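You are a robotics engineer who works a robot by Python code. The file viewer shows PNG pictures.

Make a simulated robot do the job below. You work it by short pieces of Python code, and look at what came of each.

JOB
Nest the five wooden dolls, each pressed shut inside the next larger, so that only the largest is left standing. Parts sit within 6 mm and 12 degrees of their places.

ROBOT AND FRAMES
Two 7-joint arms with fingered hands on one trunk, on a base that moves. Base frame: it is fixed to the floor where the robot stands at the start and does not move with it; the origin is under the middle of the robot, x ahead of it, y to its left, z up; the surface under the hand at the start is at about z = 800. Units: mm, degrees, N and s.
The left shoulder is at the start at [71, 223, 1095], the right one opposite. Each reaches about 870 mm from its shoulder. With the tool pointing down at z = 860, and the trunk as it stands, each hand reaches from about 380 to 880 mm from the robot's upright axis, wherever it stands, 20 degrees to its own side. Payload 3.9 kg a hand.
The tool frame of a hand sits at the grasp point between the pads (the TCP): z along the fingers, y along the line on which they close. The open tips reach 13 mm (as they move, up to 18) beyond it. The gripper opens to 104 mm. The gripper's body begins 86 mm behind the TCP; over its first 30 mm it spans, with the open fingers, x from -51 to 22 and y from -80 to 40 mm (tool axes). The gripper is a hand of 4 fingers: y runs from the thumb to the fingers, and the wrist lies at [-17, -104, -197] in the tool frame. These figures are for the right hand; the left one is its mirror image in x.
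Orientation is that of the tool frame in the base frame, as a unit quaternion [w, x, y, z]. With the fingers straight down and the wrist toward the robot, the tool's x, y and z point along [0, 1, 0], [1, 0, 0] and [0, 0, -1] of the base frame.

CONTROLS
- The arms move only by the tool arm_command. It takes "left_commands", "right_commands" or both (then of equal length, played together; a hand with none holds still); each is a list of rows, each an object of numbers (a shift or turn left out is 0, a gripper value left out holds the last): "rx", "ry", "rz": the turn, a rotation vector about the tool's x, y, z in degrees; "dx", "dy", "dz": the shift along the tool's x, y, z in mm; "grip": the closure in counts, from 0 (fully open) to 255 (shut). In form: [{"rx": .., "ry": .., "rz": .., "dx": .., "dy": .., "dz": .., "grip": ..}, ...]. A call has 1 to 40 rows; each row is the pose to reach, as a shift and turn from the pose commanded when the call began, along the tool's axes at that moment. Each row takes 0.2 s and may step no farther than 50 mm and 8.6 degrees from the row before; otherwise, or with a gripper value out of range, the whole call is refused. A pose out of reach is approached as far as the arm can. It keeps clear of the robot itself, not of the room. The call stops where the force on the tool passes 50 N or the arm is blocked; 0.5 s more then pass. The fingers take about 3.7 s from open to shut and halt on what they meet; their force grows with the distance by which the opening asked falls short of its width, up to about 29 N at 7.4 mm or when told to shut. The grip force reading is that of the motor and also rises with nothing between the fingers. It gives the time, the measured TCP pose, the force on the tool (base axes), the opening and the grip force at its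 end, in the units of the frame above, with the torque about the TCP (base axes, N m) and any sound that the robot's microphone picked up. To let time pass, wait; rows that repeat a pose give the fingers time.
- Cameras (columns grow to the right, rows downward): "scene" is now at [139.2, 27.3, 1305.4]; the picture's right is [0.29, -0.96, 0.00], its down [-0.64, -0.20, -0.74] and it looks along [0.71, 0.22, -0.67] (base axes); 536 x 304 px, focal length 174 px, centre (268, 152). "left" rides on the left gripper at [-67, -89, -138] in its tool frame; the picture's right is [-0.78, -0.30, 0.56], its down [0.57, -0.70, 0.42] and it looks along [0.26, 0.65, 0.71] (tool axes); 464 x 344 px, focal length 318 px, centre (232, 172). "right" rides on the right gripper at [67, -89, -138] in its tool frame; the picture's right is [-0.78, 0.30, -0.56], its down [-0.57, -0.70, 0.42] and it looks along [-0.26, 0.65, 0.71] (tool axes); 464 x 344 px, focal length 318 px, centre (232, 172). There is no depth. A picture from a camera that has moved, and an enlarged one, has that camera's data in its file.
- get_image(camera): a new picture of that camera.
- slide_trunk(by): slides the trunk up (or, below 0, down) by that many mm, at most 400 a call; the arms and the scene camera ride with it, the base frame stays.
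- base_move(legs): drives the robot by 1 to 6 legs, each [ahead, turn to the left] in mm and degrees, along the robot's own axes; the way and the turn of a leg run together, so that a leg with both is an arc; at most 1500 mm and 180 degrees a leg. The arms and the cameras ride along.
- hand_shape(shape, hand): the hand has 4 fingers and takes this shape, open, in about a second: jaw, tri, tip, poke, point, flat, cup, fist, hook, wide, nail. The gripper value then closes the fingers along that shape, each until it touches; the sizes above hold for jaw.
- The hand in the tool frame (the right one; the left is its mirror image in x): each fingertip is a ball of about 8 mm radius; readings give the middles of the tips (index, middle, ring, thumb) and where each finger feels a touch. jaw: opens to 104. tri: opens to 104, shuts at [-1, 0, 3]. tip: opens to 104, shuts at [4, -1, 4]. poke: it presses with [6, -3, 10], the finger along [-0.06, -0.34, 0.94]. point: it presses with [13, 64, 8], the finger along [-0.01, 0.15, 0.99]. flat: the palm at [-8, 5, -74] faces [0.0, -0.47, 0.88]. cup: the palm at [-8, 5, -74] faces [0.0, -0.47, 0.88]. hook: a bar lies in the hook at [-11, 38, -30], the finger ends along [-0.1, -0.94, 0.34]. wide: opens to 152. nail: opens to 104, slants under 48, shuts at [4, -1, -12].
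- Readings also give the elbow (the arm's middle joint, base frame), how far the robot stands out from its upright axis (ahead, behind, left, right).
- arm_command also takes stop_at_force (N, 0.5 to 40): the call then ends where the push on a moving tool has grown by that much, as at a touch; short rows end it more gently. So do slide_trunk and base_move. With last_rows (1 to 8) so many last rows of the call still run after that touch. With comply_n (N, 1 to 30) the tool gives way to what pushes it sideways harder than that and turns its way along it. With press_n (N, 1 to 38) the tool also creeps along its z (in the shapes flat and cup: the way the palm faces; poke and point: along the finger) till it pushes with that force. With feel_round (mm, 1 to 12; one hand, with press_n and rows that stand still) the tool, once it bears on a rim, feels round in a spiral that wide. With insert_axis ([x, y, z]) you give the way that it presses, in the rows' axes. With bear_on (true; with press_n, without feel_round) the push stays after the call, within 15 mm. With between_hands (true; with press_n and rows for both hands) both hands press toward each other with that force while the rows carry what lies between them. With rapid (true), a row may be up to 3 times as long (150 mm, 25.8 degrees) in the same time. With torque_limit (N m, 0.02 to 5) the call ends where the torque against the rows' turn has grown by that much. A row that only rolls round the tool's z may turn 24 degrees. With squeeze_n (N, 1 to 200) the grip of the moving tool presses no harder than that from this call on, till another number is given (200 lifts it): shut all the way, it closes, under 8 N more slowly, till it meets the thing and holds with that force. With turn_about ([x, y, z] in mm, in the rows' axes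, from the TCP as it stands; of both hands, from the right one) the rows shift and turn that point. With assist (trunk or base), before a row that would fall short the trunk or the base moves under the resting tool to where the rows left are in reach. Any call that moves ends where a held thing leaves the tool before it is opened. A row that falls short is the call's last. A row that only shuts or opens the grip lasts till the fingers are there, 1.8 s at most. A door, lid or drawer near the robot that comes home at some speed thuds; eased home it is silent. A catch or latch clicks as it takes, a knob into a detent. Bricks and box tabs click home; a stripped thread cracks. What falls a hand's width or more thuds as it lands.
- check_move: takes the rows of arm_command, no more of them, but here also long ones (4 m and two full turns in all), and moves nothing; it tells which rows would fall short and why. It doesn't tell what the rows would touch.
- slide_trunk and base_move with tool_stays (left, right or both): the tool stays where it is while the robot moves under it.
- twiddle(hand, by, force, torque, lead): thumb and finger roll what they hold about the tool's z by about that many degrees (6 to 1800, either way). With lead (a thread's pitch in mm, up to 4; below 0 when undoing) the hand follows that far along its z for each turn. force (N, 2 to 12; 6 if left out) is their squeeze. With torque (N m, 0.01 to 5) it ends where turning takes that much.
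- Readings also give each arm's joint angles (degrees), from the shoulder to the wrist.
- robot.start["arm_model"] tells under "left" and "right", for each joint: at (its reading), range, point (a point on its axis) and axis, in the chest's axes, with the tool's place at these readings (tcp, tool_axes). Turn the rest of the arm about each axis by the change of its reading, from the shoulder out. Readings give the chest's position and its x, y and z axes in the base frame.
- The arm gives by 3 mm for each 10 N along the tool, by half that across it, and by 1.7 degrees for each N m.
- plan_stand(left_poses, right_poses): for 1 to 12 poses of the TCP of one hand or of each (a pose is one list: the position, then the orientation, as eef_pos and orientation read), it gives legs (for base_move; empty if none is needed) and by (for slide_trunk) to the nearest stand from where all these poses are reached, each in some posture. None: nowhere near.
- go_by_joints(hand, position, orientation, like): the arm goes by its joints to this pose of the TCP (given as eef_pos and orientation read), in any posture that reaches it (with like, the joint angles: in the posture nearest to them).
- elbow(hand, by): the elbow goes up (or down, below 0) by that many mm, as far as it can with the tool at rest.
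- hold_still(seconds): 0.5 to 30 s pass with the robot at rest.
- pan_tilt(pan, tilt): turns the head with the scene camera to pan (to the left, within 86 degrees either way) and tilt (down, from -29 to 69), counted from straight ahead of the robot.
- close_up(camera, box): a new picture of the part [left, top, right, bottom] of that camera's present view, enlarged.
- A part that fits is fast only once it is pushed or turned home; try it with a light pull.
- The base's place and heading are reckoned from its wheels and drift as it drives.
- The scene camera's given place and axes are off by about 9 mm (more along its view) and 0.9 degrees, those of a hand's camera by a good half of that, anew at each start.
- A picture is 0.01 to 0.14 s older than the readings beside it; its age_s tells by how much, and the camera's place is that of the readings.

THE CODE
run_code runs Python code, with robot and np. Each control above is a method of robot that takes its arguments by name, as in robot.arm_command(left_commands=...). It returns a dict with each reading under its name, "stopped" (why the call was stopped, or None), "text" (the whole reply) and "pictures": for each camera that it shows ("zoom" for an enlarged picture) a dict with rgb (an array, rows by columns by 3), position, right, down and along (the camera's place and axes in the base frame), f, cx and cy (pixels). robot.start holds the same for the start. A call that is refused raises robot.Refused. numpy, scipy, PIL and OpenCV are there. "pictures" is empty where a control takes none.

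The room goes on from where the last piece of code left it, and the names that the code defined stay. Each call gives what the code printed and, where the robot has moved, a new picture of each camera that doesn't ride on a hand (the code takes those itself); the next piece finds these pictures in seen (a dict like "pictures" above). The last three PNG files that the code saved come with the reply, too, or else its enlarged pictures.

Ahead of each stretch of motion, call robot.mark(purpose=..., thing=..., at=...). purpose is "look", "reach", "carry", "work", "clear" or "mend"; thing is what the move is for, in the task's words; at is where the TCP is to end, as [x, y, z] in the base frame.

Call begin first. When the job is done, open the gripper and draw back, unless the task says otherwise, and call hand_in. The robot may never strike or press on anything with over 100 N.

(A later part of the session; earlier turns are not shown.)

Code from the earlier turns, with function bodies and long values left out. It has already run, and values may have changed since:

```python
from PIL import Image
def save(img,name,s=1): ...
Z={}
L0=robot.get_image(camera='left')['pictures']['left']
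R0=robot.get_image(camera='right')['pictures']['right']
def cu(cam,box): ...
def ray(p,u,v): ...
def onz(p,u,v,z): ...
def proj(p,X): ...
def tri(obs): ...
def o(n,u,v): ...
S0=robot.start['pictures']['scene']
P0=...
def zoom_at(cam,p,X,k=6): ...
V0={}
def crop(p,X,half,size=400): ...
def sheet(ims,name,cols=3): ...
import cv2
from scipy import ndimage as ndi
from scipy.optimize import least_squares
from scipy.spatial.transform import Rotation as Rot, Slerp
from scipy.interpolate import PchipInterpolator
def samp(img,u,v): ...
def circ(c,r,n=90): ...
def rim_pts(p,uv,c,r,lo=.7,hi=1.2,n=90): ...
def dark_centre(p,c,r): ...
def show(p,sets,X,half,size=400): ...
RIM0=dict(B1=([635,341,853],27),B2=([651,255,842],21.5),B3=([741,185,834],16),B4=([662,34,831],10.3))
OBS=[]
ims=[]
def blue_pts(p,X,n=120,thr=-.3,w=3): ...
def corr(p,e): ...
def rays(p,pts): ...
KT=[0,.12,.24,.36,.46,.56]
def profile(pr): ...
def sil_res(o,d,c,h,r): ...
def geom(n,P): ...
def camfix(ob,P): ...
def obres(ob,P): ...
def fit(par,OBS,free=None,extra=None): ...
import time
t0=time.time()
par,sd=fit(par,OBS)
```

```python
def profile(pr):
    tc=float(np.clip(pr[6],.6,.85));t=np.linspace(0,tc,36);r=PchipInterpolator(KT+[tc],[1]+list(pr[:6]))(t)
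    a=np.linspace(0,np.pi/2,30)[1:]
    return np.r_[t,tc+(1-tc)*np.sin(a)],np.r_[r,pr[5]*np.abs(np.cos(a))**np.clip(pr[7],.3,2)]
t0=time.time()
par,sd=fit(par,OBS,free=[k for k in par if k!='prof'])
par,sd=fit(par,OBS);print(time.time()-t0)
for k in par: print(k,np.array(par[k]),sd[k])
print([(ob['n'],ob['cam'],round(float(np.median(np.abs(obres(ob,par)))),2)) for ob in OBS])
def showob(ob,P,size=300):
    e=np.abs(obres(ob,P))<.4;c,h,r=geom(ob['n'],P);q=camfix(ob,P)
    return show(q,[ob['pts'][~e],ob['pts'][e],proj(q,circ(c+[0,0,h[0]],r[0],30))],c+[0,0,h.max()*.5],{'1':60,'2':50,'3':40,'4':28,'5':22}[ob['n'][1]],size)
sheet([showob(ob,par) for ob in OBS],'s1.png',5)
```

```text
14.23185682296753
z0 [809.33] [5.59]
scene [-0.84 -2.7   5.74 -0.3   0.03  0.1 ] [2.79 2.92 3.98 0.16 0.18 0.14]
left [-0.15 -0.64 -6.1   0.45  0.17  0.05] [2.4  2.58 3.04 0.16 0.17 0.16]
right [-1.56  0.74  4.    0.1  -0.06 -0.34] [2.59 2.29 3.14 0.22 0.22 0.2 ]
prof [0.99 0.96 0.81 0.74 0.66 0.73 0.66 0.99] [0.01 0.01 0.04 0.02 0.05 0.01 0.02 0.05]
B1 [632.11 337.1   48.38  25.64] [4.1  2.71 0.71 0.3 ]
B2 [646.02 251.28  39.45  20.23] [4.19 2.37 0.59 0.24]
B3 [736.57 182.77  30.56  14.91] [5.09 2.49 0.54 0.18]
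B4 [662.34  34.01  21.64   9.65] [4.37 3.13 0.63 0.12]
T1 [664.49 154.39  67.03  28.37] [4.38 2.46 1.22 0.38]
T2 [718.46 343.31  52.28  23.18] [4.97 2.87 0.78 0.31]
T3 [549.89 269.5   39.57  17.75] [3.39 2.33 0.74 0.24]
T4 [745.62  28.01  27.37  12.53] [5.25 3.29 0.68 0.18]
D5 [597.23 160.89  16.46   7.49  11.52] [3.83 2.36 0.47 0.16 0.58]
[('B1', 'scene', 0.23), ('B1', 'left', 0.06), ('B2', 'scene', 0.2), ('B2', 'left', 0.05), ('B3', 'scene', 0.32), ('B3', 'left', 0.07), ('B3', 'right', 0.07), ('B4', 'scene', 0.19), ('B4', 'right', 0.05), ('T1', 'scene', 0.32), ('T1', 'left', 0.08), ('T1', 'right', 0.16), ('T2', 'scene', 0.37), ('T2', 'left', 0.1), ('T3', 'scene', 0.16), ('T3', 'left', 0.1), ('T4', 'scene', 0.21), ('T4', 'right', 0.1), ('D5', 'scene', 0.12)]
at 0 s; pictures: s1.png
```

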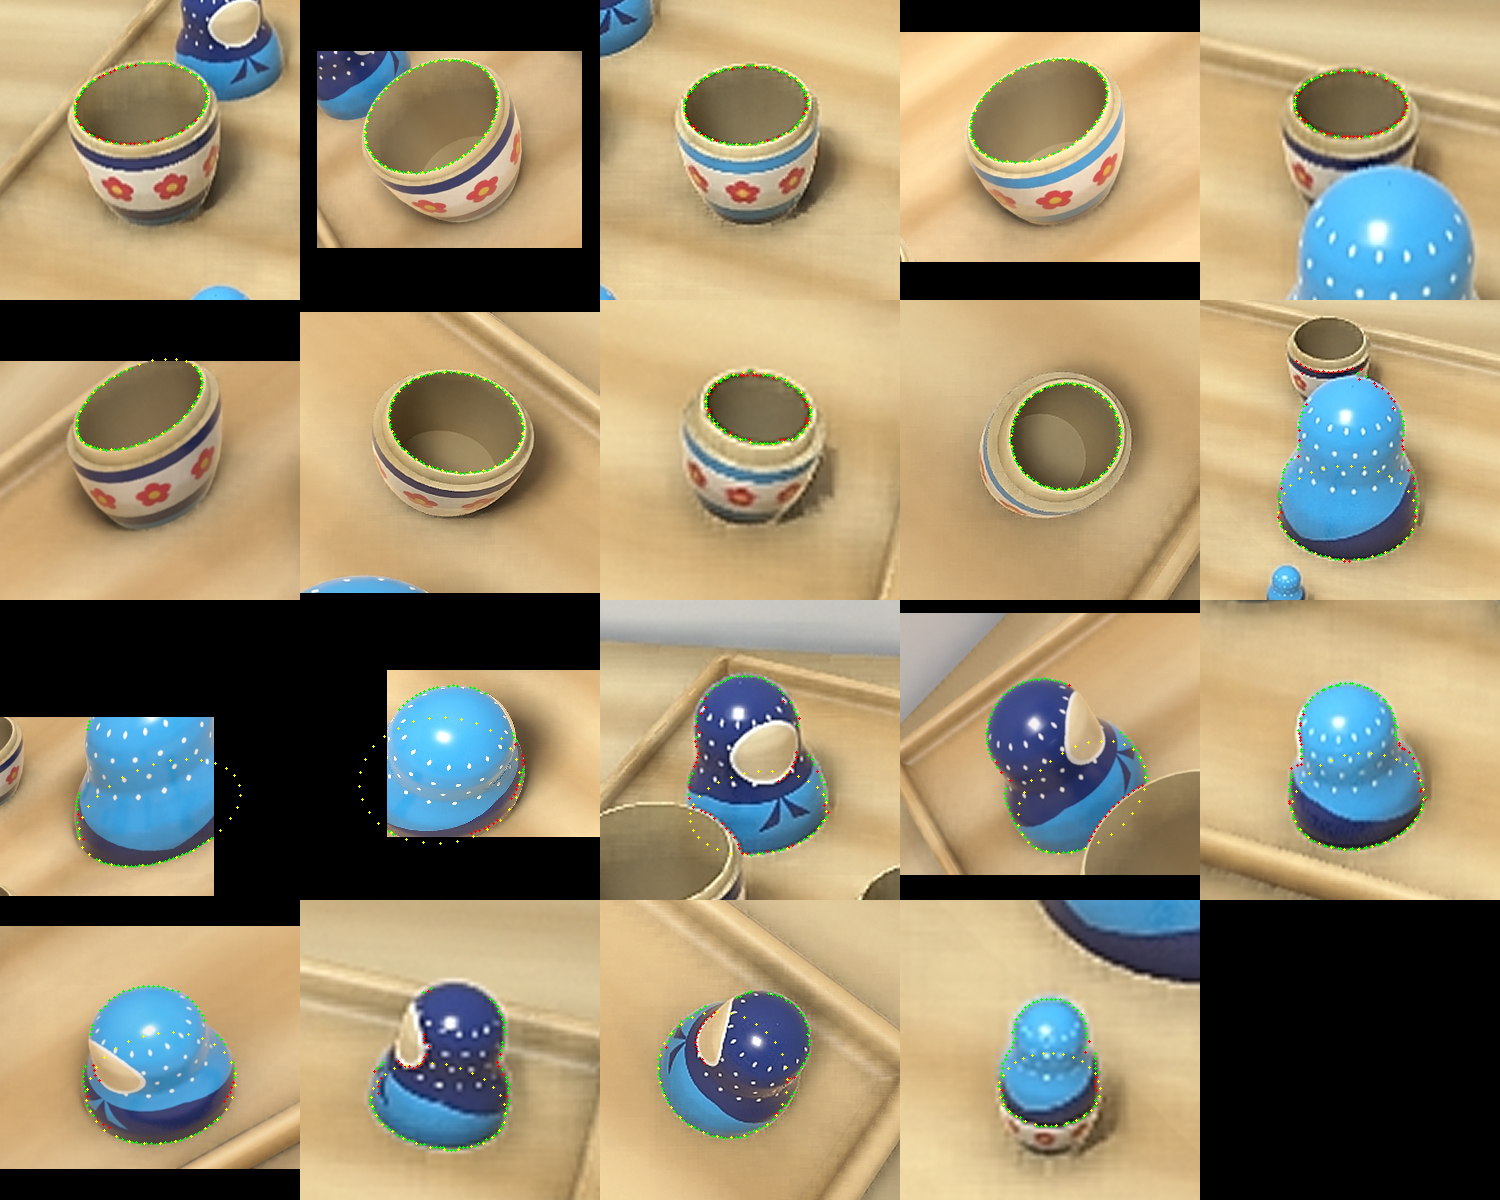

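```python
def Rq(q): return Rot.from_quat([q[1],q[2],q[3],q[0]])
def qR(R): q=R.as_quat();return [float(q[3]),float(q[0]),float(q[1]),float(q[2])]
RD=Rot.from_matrix(np.array([[0,1,0],[1,0,0],[0,0,-1.]]).T)
def Ry(yaw): return Rot.from_euler('z',yaw,degrees=True)*RD
CMD={h:(np.array(robot.start[h+'_eef_pos'],float),Rq(robot.start[h+'_orientation'])) for h in('left','right')}
def row(h,p,R,g=None):
    p0,R0_=CMD[h];d=R0_.inv().apply(np.array(p,float)-p0);r=np.degrees((R0_.inv()*R).as_rotvec())
    o_=dict(dx=float(d[0]),dy=float(d[1]),dz=float(d[2]),rx=float(r[0]),ry=float(r[1]),rz=float(r[2]))
    if g is not None:o_['grip']=float(g)
    return o_
print(robot.check_move(left_commands=[row('left',[597,161,835],Ry(-90))]))
for n in['D5','B4','T4','B3','T3','T2']:
    for yaw in(-110,-90,-60,-30,0,45):
        r=robot.check_move(left_commands=[row('left',[par[n][0],par[n][1],900],Ry(yaw)),row('left',[par[n][0],par[n][1],832],Ry(yaw))])
        print(n,yaw,r['text'][:200].replace('\n',' '))
Z['Rc']=cu('right',[110,170,187,227]);Z['Sc']=cu('scene',[280,128,340,162])
sheet([crop(camfix(dict(p=Z[k],cam=c,view=''),par),[760,10,815],45,600) for k,c in(('Rc','right'),('Sc','scene'))],'s1.png')
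```

```text
{'stopped': None, 'text': 'every row is in reach\nleft fingertips at the last pose, as now bent (base frame): [[584.0, 103.0, 831.0], [607.0, 102.0, 830.0], [631.0, 102.0, 834.0], [596.0, 222.0, 833.0]]', 'every row is in reach': '', 'left fingertips at the last pose, as now bent (base frame)': [[584.0, 103.0, 831.0], [607.0, 102.0, 830.0], [631.0, 102.0, 834.0], [596.0, 222.0, 833.0]], 'pictures': {}}
D5 -110 every row is in reach left fingertips at the last pose, as now bent (base frame): [[565.0, 110.0, 828.0], [586.0, 101.0, 827.0], [609.0, 93.0, 831.0], [617.0, 218.0, 830.0]]
D5 -90 every row is in reach left fingertips at the last pose, as now bent (base frame): [[585.0, 103.0, 828.0], [608.0, 102.0, 827.0], [632.0, 102.0, 831.0], [597.0, 222.0, 830.0]]
D5 -60 every row is in reach left fingertips at the last pose, as now bent (base frame): [[616.0, 104.0, 828.0], [636.0, 115.0, 827.0], [657.0, 127.0, 831.0], [567.0, 214.0, 830.0]]
D5 -30 every row is in reach left fingertips at the last pose, as now bent (base frame): [[642.0, 122.0, 828.0], [654.0, 141.0, 827.0], [666.0, 162.0, 831.0], [545.0, 192.0, 830.0]]
D5 0 every row is in reach left fingertips at the last pose, as now bent (base frame): [[656.0, 150.0, 828.0], [657.0, 173.0, 827.0], [657.0, 197.0, 831.0], [537.0, 162.0, 830.0]]
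D5 45 every row is in reach left fingertips at the last pose, as now bent (base frame): [[647.0, 195.0, 828.0], [631.0, 212.0, 827.0], [614.0, 229.0, 831.0], [554.0, 119.0, 830.0]]
B4 -110 every row is in reach left fingertips at the last pose, as now bent (base frame): [[630.0, -17.0, 828.0], [652.0, -26.0, 827.0], [674.0, -34.0, 831.0], [682.0, 91.0, 830.0]]
B4 -90 every row is in reach left fingertips at the last pose, as now bent (base frame): [[650.0, -24.0, 828.0], [673.0, -25.0, 827.0], [697.0, -25.0, 831.0], [662.0, 95.0, 830.0]]
B4 -60 every row is in reach left fingertips at the last pose, as now bent (base frame): [[681.0, -22.0, 828.0], [701.0, -12.0, 827.0], [722.0, 0.0, 831.0], [632.0, 87.0, 830.0]]
B4 -30 every row is in reach left fingertips at the last pose, as now bent (base frame): [[707.0, -5.0, 828.0], [719.0, 14.0, 827.0], [731.0, 35.0, 831.0], [610.0, 65.0, 830.0]]
B4 0 left hand would fall short: row 1 (row 1: the arm would meet the other arm; short by 13.0 mm and 0.0 degrees; another posture of the arm reaches the last pose; with assist the robot looks for a place 
B4 45 left hand would fall short: row 1, 2 (row 1: the arm would meet the other arm; short by 86.0 mm and 8.0 degrees; another posture of the arm reaches the last pose; with assist the robot looks for a pla
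T4 -110 left hand would fall short: row 1, 2 (row 1: the arm is stretched; short by 68.0 mm and 14.0 degrees; no clear posture reaches the last pose from here; it does with the base 200.0 mm ahead and 0.0 to 
T4 -90 left hand would fall short: row 1, 2 (row 1: the arm is stretched; short by 36.0 mm and 6.0 degrees; no clear posture reaches the last pose from here; it does with the base 100.0 mm ahead and 0.0 to t
T4 -60 every row is in reach left fingertips at the last pose, as now bent (base frame): [[764.0, -28.0, 828.0], [785.0, -18.0, 827.0], [805.0, -6.0, 831.0], [715.0, 81.0, 830.0]]
T4 -30 every row is in reach left fingertips at the last pose, as now bent (base frame): [[790.0, -11.0, 828.0], [802.0, 8.0, 827.0], [814.0, 29.0, 831.0], [693.0, 59.0, 830.0]]
T4 0 left hand would fall short: row 1 (row 1: the arm would meet the other arm; short by 16.0 mm and 0.0 degrees; another posture of the arm reaches the last pose; with assist the robot looks for a place 
T4 45 left hand would fall short: row 1, 2 (row 1: the arm would meet the other arm; short by 130.0 mm and 11.0 degrees; another posture of the arm reaches the last pose; with assist the robot looks for a p
B3 -110 left hand would fall short: row 1, 2 (row 1: the arm is stretched; short by 53.0 mm and 13.0 degrees; no clear posture reaches the last pose from here; it does with the base 200.0 mm ahead and 0.0 to 
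B3 -90 left hand would fall short: row 1, 2 (row 1: the arm is stretched; short by 23.0 mm and 5.0 degrees; no clear posture reaches the last pose from here; it does with the base 100.0 mm ahead and 0.0 to t
B3 -60 every row is in reach left fingertips at the last pose, as now bent (base frame): [[755.0, 126.0, 828.0], [776.0, 137.0, 827.0], [796.0, 149.0, 831.0], [706.0, 235.0, 830.0]]
B3 -30 every row is in reach left fingertips at the last pose, as now bent (base frame): [[781.0, 144.0, 828.0], [794.0, 163.0, 827.0], [806.0, 184.0, 831.0], [684.0, 213.0, 830.0]]
B3 0 every row is in reach left fingertips at the last pose, as now bent (base frame): [[795.0, 171.0, 828.0], [796.0, 194.0, 827.0], [796.0, 218.0, 831.0], [676.0, 183.0, 830.0]]
B3 45 every row is in reach left fingertips at the last pose, as now bent (base frame): [[786.0, 217.0, 828.0], [771.0, 234.0, 827.0], [754.0, 251.0, 831.0], [694.0, 141.0, 830.0]]
T3 -110 every row is in reach left fingertips at the last pose, as now bent (base frame): [[518.0, 219.0, 828.0], [539.0, 210.0, 827.0], [562.0, 202.0, 831.0], [570.0, 327.0, 830.0]]
T3 -90 every row is in reach left fingertips at the last pose, as now bent (base frame): [[537.0, 211.0, 828.0], [560.0, 210.0, 827.0], [584.0, 210.0, 831.0], [549.0, 330.0, 830.0]]
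T3 -60 every row is in reach left fingertips at the last pose, as now bent (base frame): [[568.0, 213.0, 828.0], [589.0, 224.0, 827.0], [610.0, 236.0, 831.0], [519.0, 322.0, 830.0]]
T3 -30 every row is in reach left fingertips at the last pose, as now bent (base frame): [[594.0, 230.0, 828.0], [607.0, 250.0, 827.0], [619.0, 270.0, 831.0], [497.0, 300.0, 830.0]]
T3 0 every row is in reach left fingertips at the last pose, as now bent (base frame): [[608.0, 258.0, 828.0], [609.0, 281.0, 827.0], [609.0, 305.0, 831.0], [489.0, 270.0, 830.0]]
T3 45 every row is in reach left fingertips at the last pose, as now bent (base frame): [[600.0, 303.0, 828.0], [584.0, 320.0, 827.0], [567.0, 337.0, 831.0], [507.0, 228.0, 830.0]]
T2 -110 left hand would fall short: row 1, 2 (row 1: the arm is stretched; short by 60.0 mm and 20.0 degrees; no clear posture reaches the last pose from here; it does with the base 200.0 mm ahead and 0.0 to 
T2 -90 left hand would fall short: row 1, 2 (row 1: the arm is stretched; short by 37.0 mm and 10.0 degrees; no clear posture reaches the last pose from here; it does with the base 100.0 mm ahead and 0.0 to 
T2 -60 every row is in reach left fingertips at the last pose, as now bent (base frame): [[737.0, 287.0, 828.0], [757.0, 297.0, 827.0], [778.0, 309.0, 831.0], [688.0, 396.0, 830.0]]
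T2 -30 every row is in reach left fingertips at the last pose, as now bent (base frame): [[763.0, 304.0, 828.0], [775.0, 323.0, 827.0], [787.0, 344.0, 831.0], [666.0, 374.0, 830.0]]
T2 0 every row is in reach left fingertips at the last pose, as now bent (base frame): [[777.0, 332.0, 828.0], [778.0, 355.0, 827.0], [778.0, 379.0, 831.0], [658.0, 344.0, 830.0]]
T2 45 every row is in reach left fingertips at the last pose, as now bent (base frame): [[768.0, 377.0, 828.0], [753.0, 394.0, 827.0], [736.0, 411.0, 831.0], [676.0, 302.0, 830.0]]
at 0 s; pictures: scene, s1.png
```

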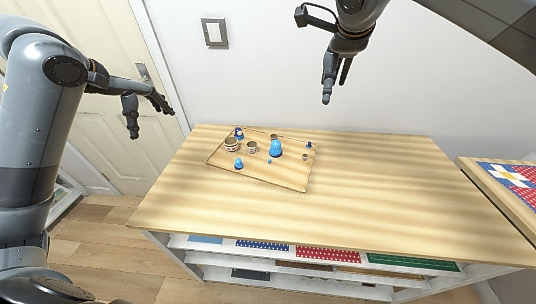

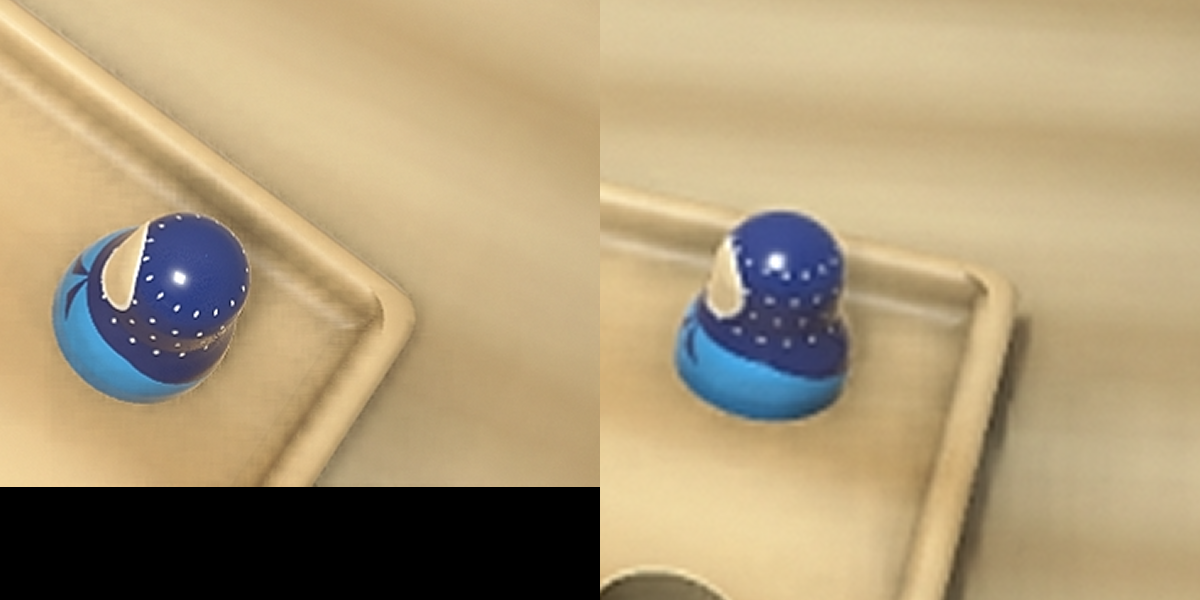

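```python
def camrel(p,h):
    p0,R=CMD[h];Ri=R.inv();return dict(position=Ri.apply(p['position']-p0),**{k:Ri.apply(p[k]) for k in('right','down','along')},f=p['f'],cx=p['cx'],cy=p['cy'])
CR=dict(left=camrel(L0,'left'),right=camrel(R0,'right'));print(CR)
def campose(h,p,R):
    c=CR[h];return dict(position=np.array(p)+R.apply(c['position']),**{k:R.apply(c[k]) for k in('right','down','along')},f=c['f'],cx=c['cx'],cy=c['cy'])
free=np.zeros((344,464),np.uint8)
cv2.fillPoly(free,[np.array([[1,1],[462,1],[462,110],[350,80],[235,140],[260,200],[180,342],[1,342]])],1)
DT=ndi.distance_transform_edt(free)
pts=np.array([[par[n][0],par[n][1],809+par[n][2]] for n in('B1','B2','B3','B4','T4','D5')]+[[632,337,930]])
res=[]
for x in(600,650,700):
 for y in(-200,-240):
  for zz in(900,940):
   for yaw in range(20,91,10):
    for pit in(0,10,20,30):
     for rol in(0,10,20,-10):
      R=Ry(yaw)*Rot.from_euler('xy',[-pit,rol],degrees=True);uv=proj(campose('right',[x,y,zz],R),pts)
      s=samp(DT,uv[:,0],uv[:,1]).min()
      if s>25: res.append((round(np.degrees((RD.inv()*R).magnitude())),round(s),x,y,zz,yaw,pit,rol))
res.sort()
for xx in(600,650,700): print([r for r in res if r[2]==xx][:10])
```

```text
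{'left': {'position': array([ -65.2,  -89.6, -136.5]), 'right': array([-0.78, -0.3 ,  0.56]), 'down': array([ 0.57, -0.7 ,  0.42]), 'along': array([0.26, 0.65, 0.71]), 'f': 317.8, 'cx': 232.0, 'cy': 172.0}, 'right': {'position': array([  69.2 ,  -88.4 , -139.63]), 'right': array([-0.77,  0.3 , -0.56]), 'down': array([-0.57, -0.7 ,  0.42]), 'along': array([-0.27,  0.65,  0.72]), 'f': 317.8, 'cx': 232.0, 'cy': 172.0}}
[(56, 33, 600, -240, 940, 50, 30, 20), (56, 38, 600, -200, 940, 50, 30, 20), (64, 27, 600, -240, 900, 60, 30, 20), (64, 38, 600, -200, 940, 60, 30, 20), (64, 44, 600, -240, 940, 60, 30, 20), (65, 30, 600, -200, 940, 60, 30, 10), (74, 27, 600, -200, 940, 70, 30, 10), (74, 30, 600, -240, 940, 70, 30, 10), (75, 37, 600, -240, 940, 70, 30, 0), (75, 40, 600, -200, 940, 70, 30, 0)]
[(64, 41, 650, -240, 940, 60, 30, 20), (64, 46, 650, -200, 940, 60, 30, 20), (73, 27, 650, -240, 900, 70, 30, 20), (73, 42, 650, -200, 940, 70, 30, 20), (73, 44, 650, -240, 940, 70, 30, 20), (74, 38, 650, -240, 940, 70, 30, 10), (74, 42, 650, -200, 940, 70, 30, 10), (83, 26, 650, -200, 940, 80, 30, 10), (83, 29, 650, -240, 940, 80, 30, 10), (85, 36, 650, -240, 940, 80, 30, 0)]
[(73, 27, 700, -240, 900, 70, 30, 20), (73, 30, 700, -200, 900, 70, 30, 20), (73, 49, 700, -240, 940, 70, 30, 20), (73, 52, 700, -200, 940, 70, 30, 20), (74, 28, 700, -200, 940, 70, 30, 10), (81, 28, 700, -240, 900, 80, 30, 20), (81, 29, 700, -200, 900, 80, 30, 20), (81, 44, 700, -240, 940, 80, 30, 20), (81, 44, 700, -200, 940, 80, 30, 20), (83, 31, 700, -240, 900, 80, 30, 10)]
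at 0 s; pictures: none, as the robot has not moved
```

```python
RP=np.array([650,-200,940.]);RR=Ry(60)*Rot.from_euler('xy',[-30,20],degrees=True)
print(robot.check_move(right_commands=[row('right',RP,RR)])['text'])
print(campose('right',RP,RR))
robot.mark(purpose='reach',thing='smallest doll',at=[597,161,836])
r=robot.hand_shape(shape='tri',hand='left');print(r['text'])
L=robot.get_image(camera='left');print(L['text']);save(L['pictures']['left']['rgb'],'l.png',2)
print(L['pictures']['left']['position'])
q=cu('scene',[80,50,200,150]);save(q['rgb'],'s1.png',2)
```

```text
right hand would fall short: row 1 (row 1: joint 7 at its end (1 is at the shoulder); short by 127.0 mm and 29.0 degrees; another posture of the arm reaches the last pose; with assist the robot looks for a place from which the rows are in reach)
right fingertips at the last pose, as now bent (base frame): [[675.0, -153.0, 970.0], [694.0, -162.0, 962.0], [713.0, -176.0, 956.0], [615.0, -239.0, 912.0]]
{'position': array([ 543.23, -307.37, 1035.76]), 'right': array([ 0.81, -0.49,  0.33]), 'down': array([ 0.06, -0.49, -0.87]), 'along': array([ 0.59,  0.72, -0.37]), 'f': 317.8, 'cx': 232.0, 'cy': 172.0}
t: 0.9
left_eef_pos: [436.9, 440.7, 1044.8]
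left_orientation: [0.0, 0.707, 0.707, 0.0]
left_contact_force: [-1.3, 0.1, 0.3]
left_ft_torque: [-0.04, -0.01, 0.0]
left_width: 104.0
left_finger_force: 0.0
left_shape: tri
left_fingertips: [[-12.8, 59.0, 3.3], [10.5, 60.3, 4.0], [29.8, -7.7, -48.9], [0.3, -60.1, 1.2]]
left_joint angles: [3.0, 61.0, 38.0, 128.7, 70.7, -104.8, 19.5]
left_elbow: [102.1, 480.8, 969.3]
right_eef_pos: [606.8, 10.8, 1115.7]
right_orientation: [0.0, 0.707, 0.707, 0.001]
right_contact_force: [0.1, 0.0, 1.4]
right_ft_torque: [-0.01, 0.03, -0.03]
right_width: 103.6
right_finger_force: 0.0
right_shape: jaw
right_fingertips: [[11.7, 58.7, 3.1], [-10.2, 60.0, 4.3], [-34.2, 58.7, -0.2], [0.6, -60.6, 0.1]]
right_joint angles: [101.4, 43.7, -61.2, 76.3, -107.1, 89.5, -127.1]
right_elbow: [354.5, -296.4, 1212.5]
trunk travel left (down, up): [-548.0, 392.0]
robot x, y, heading: [0.3, 4.0, -0.0]
stands out: [685.0, 235.0, 558.0, 370.0]
chest position: [0.1, 1.0, 1095.1]
chest axes: [[1.0, 0.0, -0.0001], [0.0, 1.0, -0.0001], [0.0001, 0.0001, 1.0]]
head pan, tilt: [17.0, 42.2]
taken
[ 347.2  375.5 1181.3]
at 1 s; pictures: scene, l.png, s1.png
```

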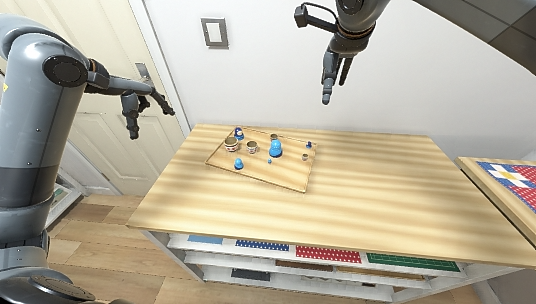

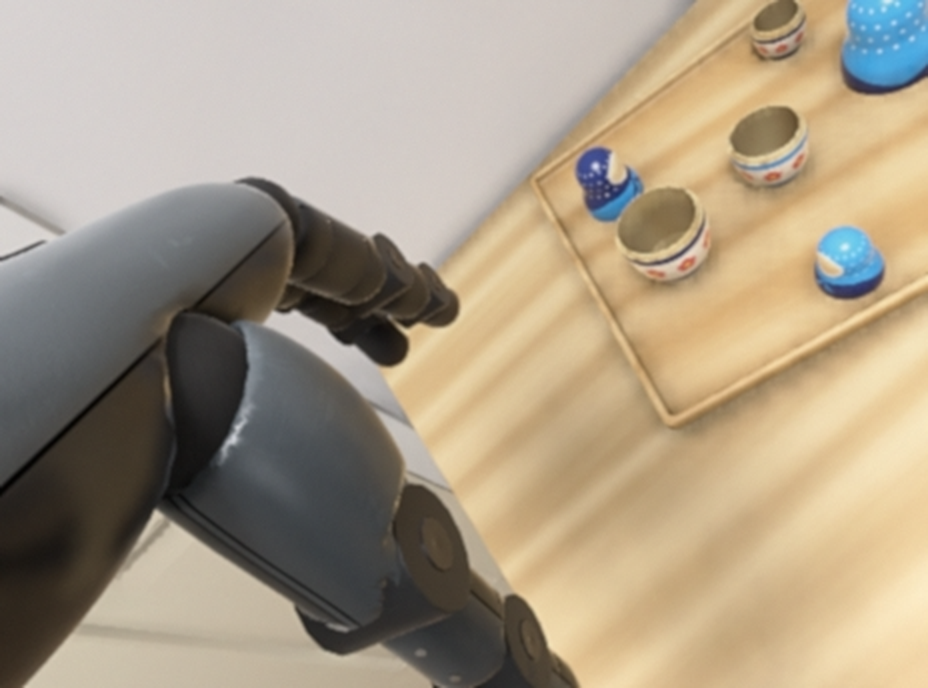

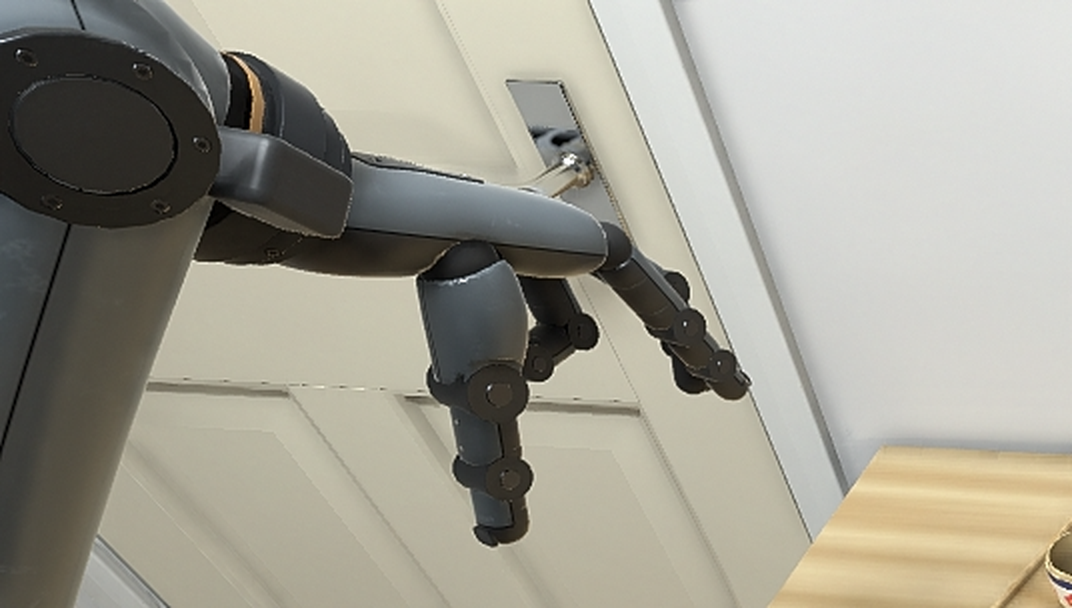

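```python
res=[]
for x in(550,600,650,700):
 for y in(-170,-220):
  for zz in(920,970,1020):
   for yaw in range(10,81,10):
    for pit in(0,10,20,30,40):
     for rol in(0,15,30,45):
      R=Ry(yaw)*Rot.from_euler('xy',[-pit,rol],degrees=True);c=campose('right',[x,y,zz],R);uv=proj(c,pts)
      s=samp(DT,uv[:,0],uv[:,1]).min()
      if s>22: res.append((round(np.degrees((RD.inv()*R).magnitude())),round(s),x,y,zz,yaw,pit,rol,c['position'].round().tolist()))
print(len(res))
import random;random.seed(1);t0=time.time()
for c in sorted(random.sample(res,45)):
    R=Ry(c[5])*Rot.from_euler('xy',[-c[6],c[7]],degrees=True)
    print(c,robot.check_move(right_commands=[row('right',c[2:5],R)])['text'].split('\n')[0][:150].replace('right hand would fall short: row 1 (row 1:',''))
print(time.time()-t0)
```

```text
408
(54, 32, 650, -170, 1020, 30, 0, 45, [598.0, -257.0, 1168.0])  joint 7 at its end (1 is at the shoulder); short by 45.0 mm and 12.0 degrees; another posture of the arm re
(56, 25, 550, -170, 920, 50, 30, 15, [420.0, -252.0, 1012.0])  joint 7 at its end (1 is at the shoulder); short by 82.0 mm and 17.0 degrees; another posture of the arm re
(56, 26, 550, -220, 1020, 50, 20, 30, [459.0, -314.0, 1142.0])  joint 7 at its end (1 is at the shoulder); short by 83.0 mm and 18.0 degrees; another posture of the arm re
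(58, 33, 650, -220, 970, 40, 10, 45, [589.0, -320.0, 1105.0])  joint 7 at its end (1 is at the shoulder); short by 96.0 mm and 19.0 degrees; another posture of the arm re
(58, 40, 600, -220, 920, 50, 30, 30, [489.0, -318.0, 1021.0])  joint 7 at its end (1 is at the shoulder); short by 114.0 mm and 22.0 degrees; another posture of the arm r
(60, 26, 650, -220, 1020, 40, 0, 45, [614.0, -315.0, 1168.0])  joint 7 at its end (1 is at the shoulder); short by 95.0 mm and 22.0 degrees; another posture of the arm re
(61, 27, 550, -170, 970, 50, 40, 30, [422.0, -268.0, 1048.0])  joint 7 at its end (1 is at the shoulder); short by 65.0 mm and 16.0 degrees; another posture of the arm re
(61, 39, 550, -170, 920, 50, 40, 30, [422.0, -268.0, 998.0])  joint 7 at its end (1 is at the shoulder); short by 79.0 mm and 18.0 degrees; another posture of the arm re
(62, 43, 650, -170, 1020, 60, 20, 15, [549.0, -263.0, 1135.0])  joint 7 at its end (1 is at the shoulder); short by 94.0 mm and 27.0 degrees; another posture of the arm re
(63, 34, 550, -170, 970, 50, 40, 0, [396.0, -246.0, 1020.0])  joint 7 at its end (1 is at the shoulder); short by 66.0 mm and 18.0 degrees; another posture of the arm re
(64, 35, 550, -220, 1020, 60, 30, 15, [436.0, -323.0, 1112.0])  joint 7 at its end (1 is at the shoulder); short by 106.0 mm and 26.0 degrees; another posture of the arm r
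(64, 36, 600, -170, 1020, 60, 30, 15, [486.0, -273.0, 1112.0])  joint 7 at its end (1 is at the shoulder); short by 82.0 mm and 26.0 degrees; another posture of the arm re
(65, 24, 600, -220, 970, 50, 40, 45, [488.0, -332.0, 1054.0])  joint 7 at its end (1 is at the shoulder); short by 85.0 mm and 20.0 degrees; another posture of the arm re
(65, 25, 700, -170, 970, 60, 30, 30, [608.0, -286.0, 1071.0])  joint 7 at its end (1 is at the shoulder); short by 115.0 mm and 29.0 degrees; another posture of the arm r
(65, 28, 700, -220, 1020, 60, 30, 30, [608.0, -336.0, 1121.0])  joint 7 at its end (1 is at the shoulder); short by 129.0 mm and 31.0 degrees; another posture of the arm r
(65, 46, 550, -220, 920, 50, 40, 45, [438.0, -332.0, 1004.0])  joint 7 at its end (1 is at the shoulder); short by 95.0 mm and 20.0 degrees; another posture of the arm re
(65, 54, 650, -220, 920, 60, 30, 30, [558.0, -336.0, 1021.0])  joint 7 at its end (1 is at the shoulder); short by 143.0 mm and 30.0 degrees; another posture of the arm r
(66, 25, 700, -220, 970, 50, 0, 45, [681.0, -320.0, 1118.0])  joint 7 at its end (1 is at the shoulder); short by 145.0 mm and 33.0 degrees; no clear posture reaches the
(66, 35, 550, -220, 970, 60, 30, 0, [417.0, -312.0, 1047.0])  joint 7 at its end (1 is at the shoulder); short by 117.0 mm and 28.0 degrees; another posture of the arm r
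(66, 37, 550, -170, 970, 60, 30, 0, [417.0, -262.0, 1047.0])  joint 7 at its end (1 is at the shoulder); short by 89.0 mm and 25.0 degrees; another posture of the arm re
(69, 40, 700, -220, 1020, 60, 30, 45, [631.0, -349.0, 1123.0])  joint 7 at its end (1 is at the shoulder); short by 122.0 mm and 32.0 degrees; another posture of the arm r
(70, 26, 700, -220, 1020, 60, 40, 45, [610.0, -350.0, 1104.0])  joint 7 at its end (1 is at the shoulder); short by 114.0 mm and 30.0 degrees; another posture of the arm r
(70, 39, 700, -220, 1020, 60, 20, 45, [654.0, -345.0, 1140.0])  joint 7 at its end (1 is at the shoulder); short by 131.0 mm and 34.0 degrees; no clear posture reaches the
(71, 36, 600, -220, 920, 60, 40, 0, [461.0, -322.0, 970.0])  joint 7 at its end (1 is at the shoulder); short by 132.0 mm and 31.0 degrees; another posture of the arm r
(71, 39, 550, -170, 970, 60, 40, 0, [411.0, -272.0, 1020.0])  joint 7 at its end (1 is at the shoulder); short by 89.0 mm and 27.0 degrees; another posture of the arm re
(73, 25, 650, -220, 920, 70, 30, 30, [580.0, -350.0, 1021.0])  joint 7 at its end (1 is at the shoulder); short by 158.0 mm and 38.0 degrees; another posture of the arm r
(75, 25, 550, -220, 970, 70, 30, 0, [435.0, -334.0, 1047.0])  joint 7 at its end (1 is at the shoulder); short by 135.0 mm and 36.0 degrees; another posture of the arm r
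(75, 36, 650, -220, 970, 70, 30, 0, [535.0, -334.0, 1047.0])  joint 7 at its end (1 is at the shoulder); short by 146.0 mm and 39.0 degrees; another posture of the arm r
(75, 40, 600, -170, 1020, 70, 30, 0, [485.0, -284.0, 1097.0])  joint 7 at its end (1 is at the shoulder); short by 98.0 mm and 35.0 degrees; another posture of the arm re
(75, 45, 700, -220, 970, 70, 40, 30, [613.0, -356.0, 1048.0])  joint 7 at its end (1 is at the shoulder); short by 151.0 mm and 39.0 degrees; another posture of the arm r
(75, 48, 650, -220, 920, 70, 40, 30, [563.0, -356.0, 998.0])  joint 7 at its end (1 is at the shoulder); short by 154.0 mm and 37.0 degrees; another posture of the arm r
(75, 51, 600, -220, 970, 70, 30, 0, [485.0, -334.0, 1047.0])  joint 7 at its end (1 is at the shoulder); short by 137.0 mm and 37.0 degrees; another posture of the arm r
(76, 28, 600, -220, 1020, 70, 40, 15, [496.0, -350.0, 1086.0])  joint 7 at its end (1 is at the shoulder); short by 122.0 mm and 37.0 degrees; another posture of the arm r
(76, 36, 700, -220, 970, 70, 30, 45, [655.0, -359.0, 1073.0])  joint 7 at its end (1 is at the shoulder); short by 151.0 mm and 40.0 degrees; no clear posture reaches the
(79, 31, 650, -220, 1020, 70, 40, 0, [531.0, -344.0, 1070.0])  joint 7 at its end (1 is at the shoulder); short by 132.0 mm and 41.0 degrees; another posture of the arm r
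(81, 40, 700, -170, 1020, 80, 20, 15, [637.0, -292.0, 1135.0])  joint 7 at its end (1 is at the shoulder); short by 133.0 mm and 47.0 degrees; no clear posture reaches the
(82, 25, 650, -220, 970, 80, 30, 15, [578.0, -356.0, 1062.0])  joint 7 at its end (1 is at the shoulder); short by 157.0 mm and 47.0 degrees; another posture of the arm r
(82, 42, 700, -170, 920, 80, 30, 15, [628.0, -306.0, 1012.0])  joint 7 at its end (1 is at the shoulder); short by 163.0 mm and 47.0 degrees; the last pose is in reach wi
(82, 54, 700, -220, 1020, 80, 30, 15, [628.0, -356.0, 1112.0])  joint 7 at its end (1 is at the shoulder); short by 158.0 mm and 48.0 degrees; no clear posture reaches the
(84, 24, 650, -220, 1020, 80, 40, 15, [570.0, -366.0, 1086.0])  joint 7 at its end (1 is at the shoulder); short by 143.0 mm and 47.0 degrees; another posture of the arm r
(84, 30, 650, -220, 920, 80, 40, 15, [570.0, -366.0, 986.0])  joint 7 at its end (1 is at the shoulder); short by 173.0 mm and 47.0 degrees; another posture of the arm r
(85, 55, 700, -170, 970, 80, 30, 0, [606.0, -302.0, 1047.0])  joint 7 at its end (1 is at the shoulder); short by 145.0 mm and 48.0 degrees; another posture of the arm r
(85, 64, 700, -170, 1020, 80, 30, 0, [606.0, -302.0, 1097.0])  joint 7 at its end (1 is at the shoulder); short by 131.0 mm and 48.0 degrees; another posture of the arm r
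(88, 36, 650, -170, 970, 80, 40, 0, [555.0, -313.0, 1020.0])  joint 7 at its end (1 is at the shoulder); short by 129.0 mm and 48.0 degrees; another posture of the arm r
(88, 68, 700, -220, 920, 80, 40, 0, [605.0, -363.0, 970.0])  joint 7 at its end (1 is at the shoulder); short by 186.0 mm and 51.0 degrees; another posture of the arm r
11.873438596725464
at 1 s; pictures: scene
```

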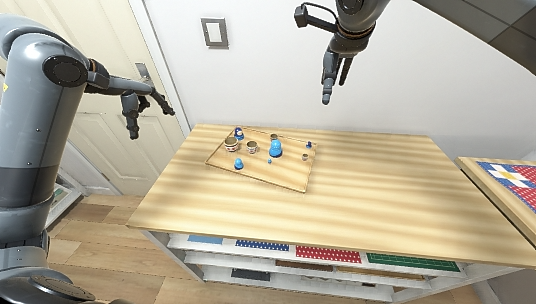

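```python
res=[]
for x in(430,470,510,550):
 for y in(-90,-130,-170):
  for zz in(900,950,1000):
   for yaw in range(10,61,5):
    for pit in(0,10,20,30,40):
     for rol in(-15,0,15,30,45):
      R=Ry(yaw)*Rot.from_euler('xy',[-pit,rol],degrees=True);c=campose('right',[x,y,zz],R);uv=proj(c,pts)
      s=samp(DT,uv[:,0],uv[:,1]).min()
      if s>18: res.append((round(np.degrees((RD.inv()*R).magnitude())),round(s),x,y,zz,yaw,pit,rol,c['position'].round().tolist()))
res.sort();seenk={};t0=time.time()
for c in res:
    k=c[2:5]
    if seenk.get(k,0)>=2: continue
    seenk[k]=seenk.get(k,0)+1
    R=Ry(c[5])*Rot.from_euler('xy',[-c[6],c[7]],degrees=True)
    t=robot.check_move(right_commands=[row('right',c[2:5],R)])['text'].split('\n')[0]
    if 'every row' in t: print(c)
print(time.time()-t0)
```

```text
(33, 21, 430, -90, 1000, 25, 20, 15, [294.0, -108.0, 1115.0])
(33, 23, 470, -90, 1000, 25, 20, 15, [334.0, -108.0, 1115.0])
(36, 24, 430, -170, 1000, 20, 10, 30, [326.0, -209.0, 1140.0])
(37, 20, 430, -130, 1000, 30, 20, 15, [296.0, -160.0, 1115.0])
(37, 21, 470, -130, 1000, 30, 20, 15, [336.0, -160.0, 1115.0])
(37, 24, 470, -90, 1000, 30, 20, 15, [336.0, -120.0, 1115.0])
(37, 26, 510, -90, 1000, 30, 20, 15, [376.0, -120.0, 1115.0])
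(38, 18, 430, -130, 1000, 20, 20, 30, [304.0, -166.0, 1122.0])
(39, 19, 430, -90, 1000, 25, 30, 15, [277.0, -109.0, 1092.0])
(40, 22, 430, -170, 950, 25, 20, 30, [307.0, -217.0, 1072.0])
(40, 25, 470, -130, 1000, 25, 20, 30, [347.0, -177.0, 1122.0])
(40, 28, 430, -170, 1000, 25, 20, 30, [307.0, -217.0, 1122.0])
(41, 21, 550, -130, 1000, 30, 10, 30, [454.0, -187.0, 1140.0])
(41, 25, 510, -130, 1000, 35, 20, 15, [379.0, -172.0, 1115.0])
(41, 27, 550, -90, 1000, 35, 20, 15, [419.0, -132.0, 1115.0])
(41, 29, 510, -90, 1000, 35, 20, 15, [379.0, -132.0, 1115.0])
(42, 21, 430, -90, 950, 30, 30, 15, [280.0, -122.0, 1042.0])
(42, 22, 430, -170, 950, 30, 30, 15, [280.0, -202.0, 1042.0])
(42, 29, 470, -90, 950, 30, 30, 15, [320.0, -122.0, 1042.0])
(42, 32, 430, -130, 950, 30, 30, 15, [280.0, -162.0, 1042.0])
(43, 28, 470, -170, 1000, 30, 20, 30, [352.0, -227.0, 1122.0])
(43, 30, 510, -130, 1000, 30, 20, 30, [392.0, -187.0, 1122.0])
(45, 18, 510, -130, 950, 35, 30, 15, [363.0, -175.0, 1042.0])
(45, 21, 430, -130, 950, 35, 30, 15, [283.0, -175.0, 1042.0])
(45, 22, 470, -90, 950, 35, 30, 15, [323.0, -135.0, 1042.0])
(45, 26, 550, -90, 1000, 40, 20, 15, [424.0, -143.0, 1115.0])
(45, 32, 510, -90, 950, 35, 30, 15, [363.0, -135.0, 1042.0])
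(46, 19, 430, -90, 900, 10, 0, 45, [352.0, -154.0, 1048.0])
(47, 18, 470, -130, 900, 15, 0, 45, [397.0, -201.0, 1048.0])
(47, 19, 430, -130, 900, 15, 10, 45, [332.0, -195.0, 1035.0])
(47, 19, 430, -90, 900, 15, 10, 45, [332.0, -155.0, 1035.0])
(47, 19, 510, -130, 950, 15, 0, 45, [437.0, -201.0, 1098.0])
(47, 20, 470, -90, 900, 15, 0, 45, [397.0, -161.0, 1048.0])
(47, 23, 470, -130, 950, 30, 30, 30, [332.0, -185.0, 1051.0])
(47, 29, 470, -170, 950, 15, 0, 45, [397.0, -241.0, 1098.0])
(48, 26, 470, -130, 900, 20, 10, 45, [378.0, -203.0, 1035.0])
(48, 28, 430, -130, 900, 20, 10, 45, [338.0, -203.0, 1035.0])
(48, 35, 430, -170, 900, 20, 10, 45, [338.0, -243.0, 1035.0])
(49, 19, 510, -130, 900, 20, 0, 45, [444.0, -207.0, 1048.0])
(49, 31, 510, -170, 950, 20, 0, 45, [444.0, -247.0, 1098.0])
(50, 23, 510, -130, 900, 25, 10, 45, [425.0, -211.0, 1035.0])
(51, 29, 470, -90, 900, 35, 40, 15, [310.0, -136.0, 966.0])
(54, 21, 510, -90, 950, 40, 40, 15, [355.0, -150.0, 1016.0])
(54, 24, 510, -90, 900, 40, 40, 15, [355.0, -150.0, 966.0])
(57, 20, 550, -90, 900, 45, 40, 15, [401.0, -163.0, 966.0])
(60, 19, 510, -90, 900, 45, 40, 0, [350.0, -152.0, 950.0])
(73, 20, 550, -90, 900, 55, 40, -15, [394.0, -173.0, 931.0])
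12.315351247787476
at 1 s; pictures: scene
```

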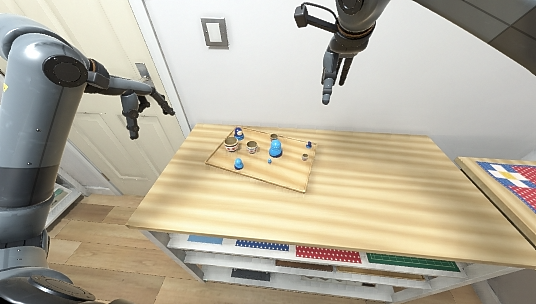

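```python
GR=dict(left=0,right=0);LOG=[]
def cnt(w): return float(np.clip(255*(1-w/104),0,255))
def path(h,wps,R1=None,n=None,vmax=38,wmax=7.,rnd=25,turn=(0,1)):
    p0,Ra=CMD[h];R1=Ra if R1 is None else R1
    W=[p0]+[np.array(w,float) for w in wps];C=[W[0]]
    for i in range(1,len(W)-1):
        a=W[i-1]-W[i];b=W[i+1]-W[i];la=np.linalg.norm(a);lb=np.linalg.norm(b)
        A=W[i]+a/la*min(rnd,la*.5);B=W[i]+b/lb*min(rnd,lb*.5)
        C+=[(1-t)**2*A+2*t*(1-t)*W[i]+t*t*B for t in np.linspace(0,1,12)]
    C=np.array(C+[W[-1]]);s=np.r_[0,np.cumsum(np.linalg.norm(np.diff(C,axis=0),axis=1)+1e-9)]
    rv=(Ra.inv()*R1).as_rotvec();ang=np.degrees(np.linalg.norm(rv))
    for m in([n] if n else range(2,41)):
        k=np.arange(m);w=np.minimum(np.minimum((k+.6)/2.6,(m-k-.4)/2.6),1);u=np.cumsum(w)/w.sum()
        ur=np.clip((u-turn[0])/(turn[1]-turn[0]),0,1)
        if np.diff(np.r_[0,u]).max()*s[-1]<=vmax and np.diff(np.r_[0,ur]).max()*ang<=wmax: break
    return [(np.array([np.interp(a*s[-1],s,C[:,j]) for j in range(3)]),Ra*Rot.from_rotvec(rv*b)) for a,b in zip(u,ur)]
def rep(r,full=False):
    LOG.append(r)
    if full: print(r['text']);return
    skip=('right_','trunk','robot x','stands','chest axes','head pan','left_elbow','left_shape')
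    print('; '.join(l for l in r['text'].split('\n') if not l.startswith(skip)),'| stopped:',r['stopped'])
def go(wps,R=None,g=None,gfrom=0,hold=0,pk={},**kw):
    P=path('left',wps,R,**pk);P+=[P[-1]]*hold
    rows=[row('left',p,R_,g if (g is not None and i>=gfrom) else None) for i,(p,R_) in enumerate(P)]
    t=robot.check_move(left_commands=rows)['text']
    if 'every row' not in t: raise Exception(t)
    r=robot.arm_command(left_commands=rows,**kw);rep(r)
    CMD['left']=P[-1] if not r['stopped'] else (np.array(r['left_eef_pos']),P[-1][1])
    return r
RP=np.array([510,-110,945.]);RR=Ry(36)*Rot.from_euler('xy',[-30,18],degrees=True)
PL=path('left',[[597,161,905]],Ry(-95));PR=path('right',[RP],RR,n=len(PL))
lr=[row('left',p,R,cnt(34)) for p,R in PL];rr=[row('right',p,R) for p,R in PR]
t=robot.check_move(left_commands=lr,right_commands=rr)['text'];print(len(lr),t)
if 'every row' in t:
    robot.mark(purpose='reach',thing='smallest doll',at=[597,161,836])
    r=robot.arm_command(left_commands=lr,right_commands=rr);rep(r,True)
    CMD['left']=PL[-1];CMD['right']=PR[-1]
    IM={c:robot.get_image(camera=c)['pictures'][c] for c in('left','right','scene')}
    save(IM['left']['rgb'],'l.png',2);save(IM['right']['rgb'],'r.png',2)
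    print(camrel(IM['left'],'left'),camrel(IM['right'],'right'))
```

```text
16 every row is in reach
left fingertips at the last pose, as now bent (base frame): [[579.0, 104.0, 901.0], [602.0, 101.0, 900.0], [627.0, 167.0, 953.0], [602.0, 221.0, 903.0]]
right fingertips at the last pose, as now bent (base frame): [[551.0, -76.0, 975.0], [565.0, -93.0, 968.0], [576.0, -113.0, 963.0], [463.0, -132.0, 917.0]]
t: 4.7
left_eef_pos: [596.6, 160.1, 905.7]
left_orientation: [0.0, 0.999, -0.044, -0.001]
left_contact_force: [0.5, 0.6, 0.4]
left_ft_torque: [0.04, 0.0, -0.03]
left_width: 35.8
left_finger_force: 0.1
left_shape: tri
left_fingertips: [[-8.6, 24.6, 4.2], [10.7, 24.3, 3.2], [30.7, -6.4, -54.2], [0.3, -25.2, 2.3]]
left_joint angles: [49.6, 41.8, -21.6, 87.4, 91.4, -97.2, -52.6]
left_elbow: [308.2, 370.1, 986.9]
right_eef_pos: [509.6, -108.7, 946.8]
right_orientation: [-0.019, 0.469, 0.832, 0.296]
right_contact_force: [0.5, 0.2, -0.2]
right_ft_torque: [0.03, 0.0, 0.0]
right_width: 103.6
right_finger_force: 0.0
right_shape: jaw
right_fingertips: [[11.7, 58.7, 3.1], [-10.2, 60.0, 4.3], [-34.6, 59.7, -0.2], [0.6, -60.6, 0.1]]
right_joint angles: [24.1, 87.0, -31.6, 121.6, -84.4, 15.5, -172.7]
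right_elbow: [148.3, -506.1, 1083.9]
left joints allow a turn about the tool's z of: [120.0, -210.0]
right joints allow a turn about the tool's z of: [0.0, 0.0]
trunk travel left (down, up): [-548.0, 392.0]
robot x, y, heading: [0.3, 4.0, -0.0]
stands out: [672.0, 235.0, 451.0, 572.0]
chest position: [0.2, 0.9, 1093.6]
chest axes: [[1.0, 0.0001, 0.0001], [-0.0001, 1.0, -0.0001], [-0.0001, 0.0001, 1.0]]
head pan, tilt: [17.0, 42.2]
{'position': array([ -67.75,  -89.44, -137.6 ]), 'right': array([-0.78, -0.3 ,  0.56]), 'down': array([ 0.57, -0.7 ,  0.43]), 'along': array([0.26, 0.65, 0.71]), 'f': 317.8, 'cx': 232.0, 'cy': 172.0} {'position': array([  70.  ,  -88.25, -138.45]), 'right': array([-0.78,  0.3 , -0.56]), 'down': array([-0.57, -0.7 ,  0.43]), 'along': array([-0.27,  0.65,  0.71]), 'f': 317.8, 'cx': 232.0, 'cy': 172.0}
at 5 s; pictures: scene, l.png, r.png
```

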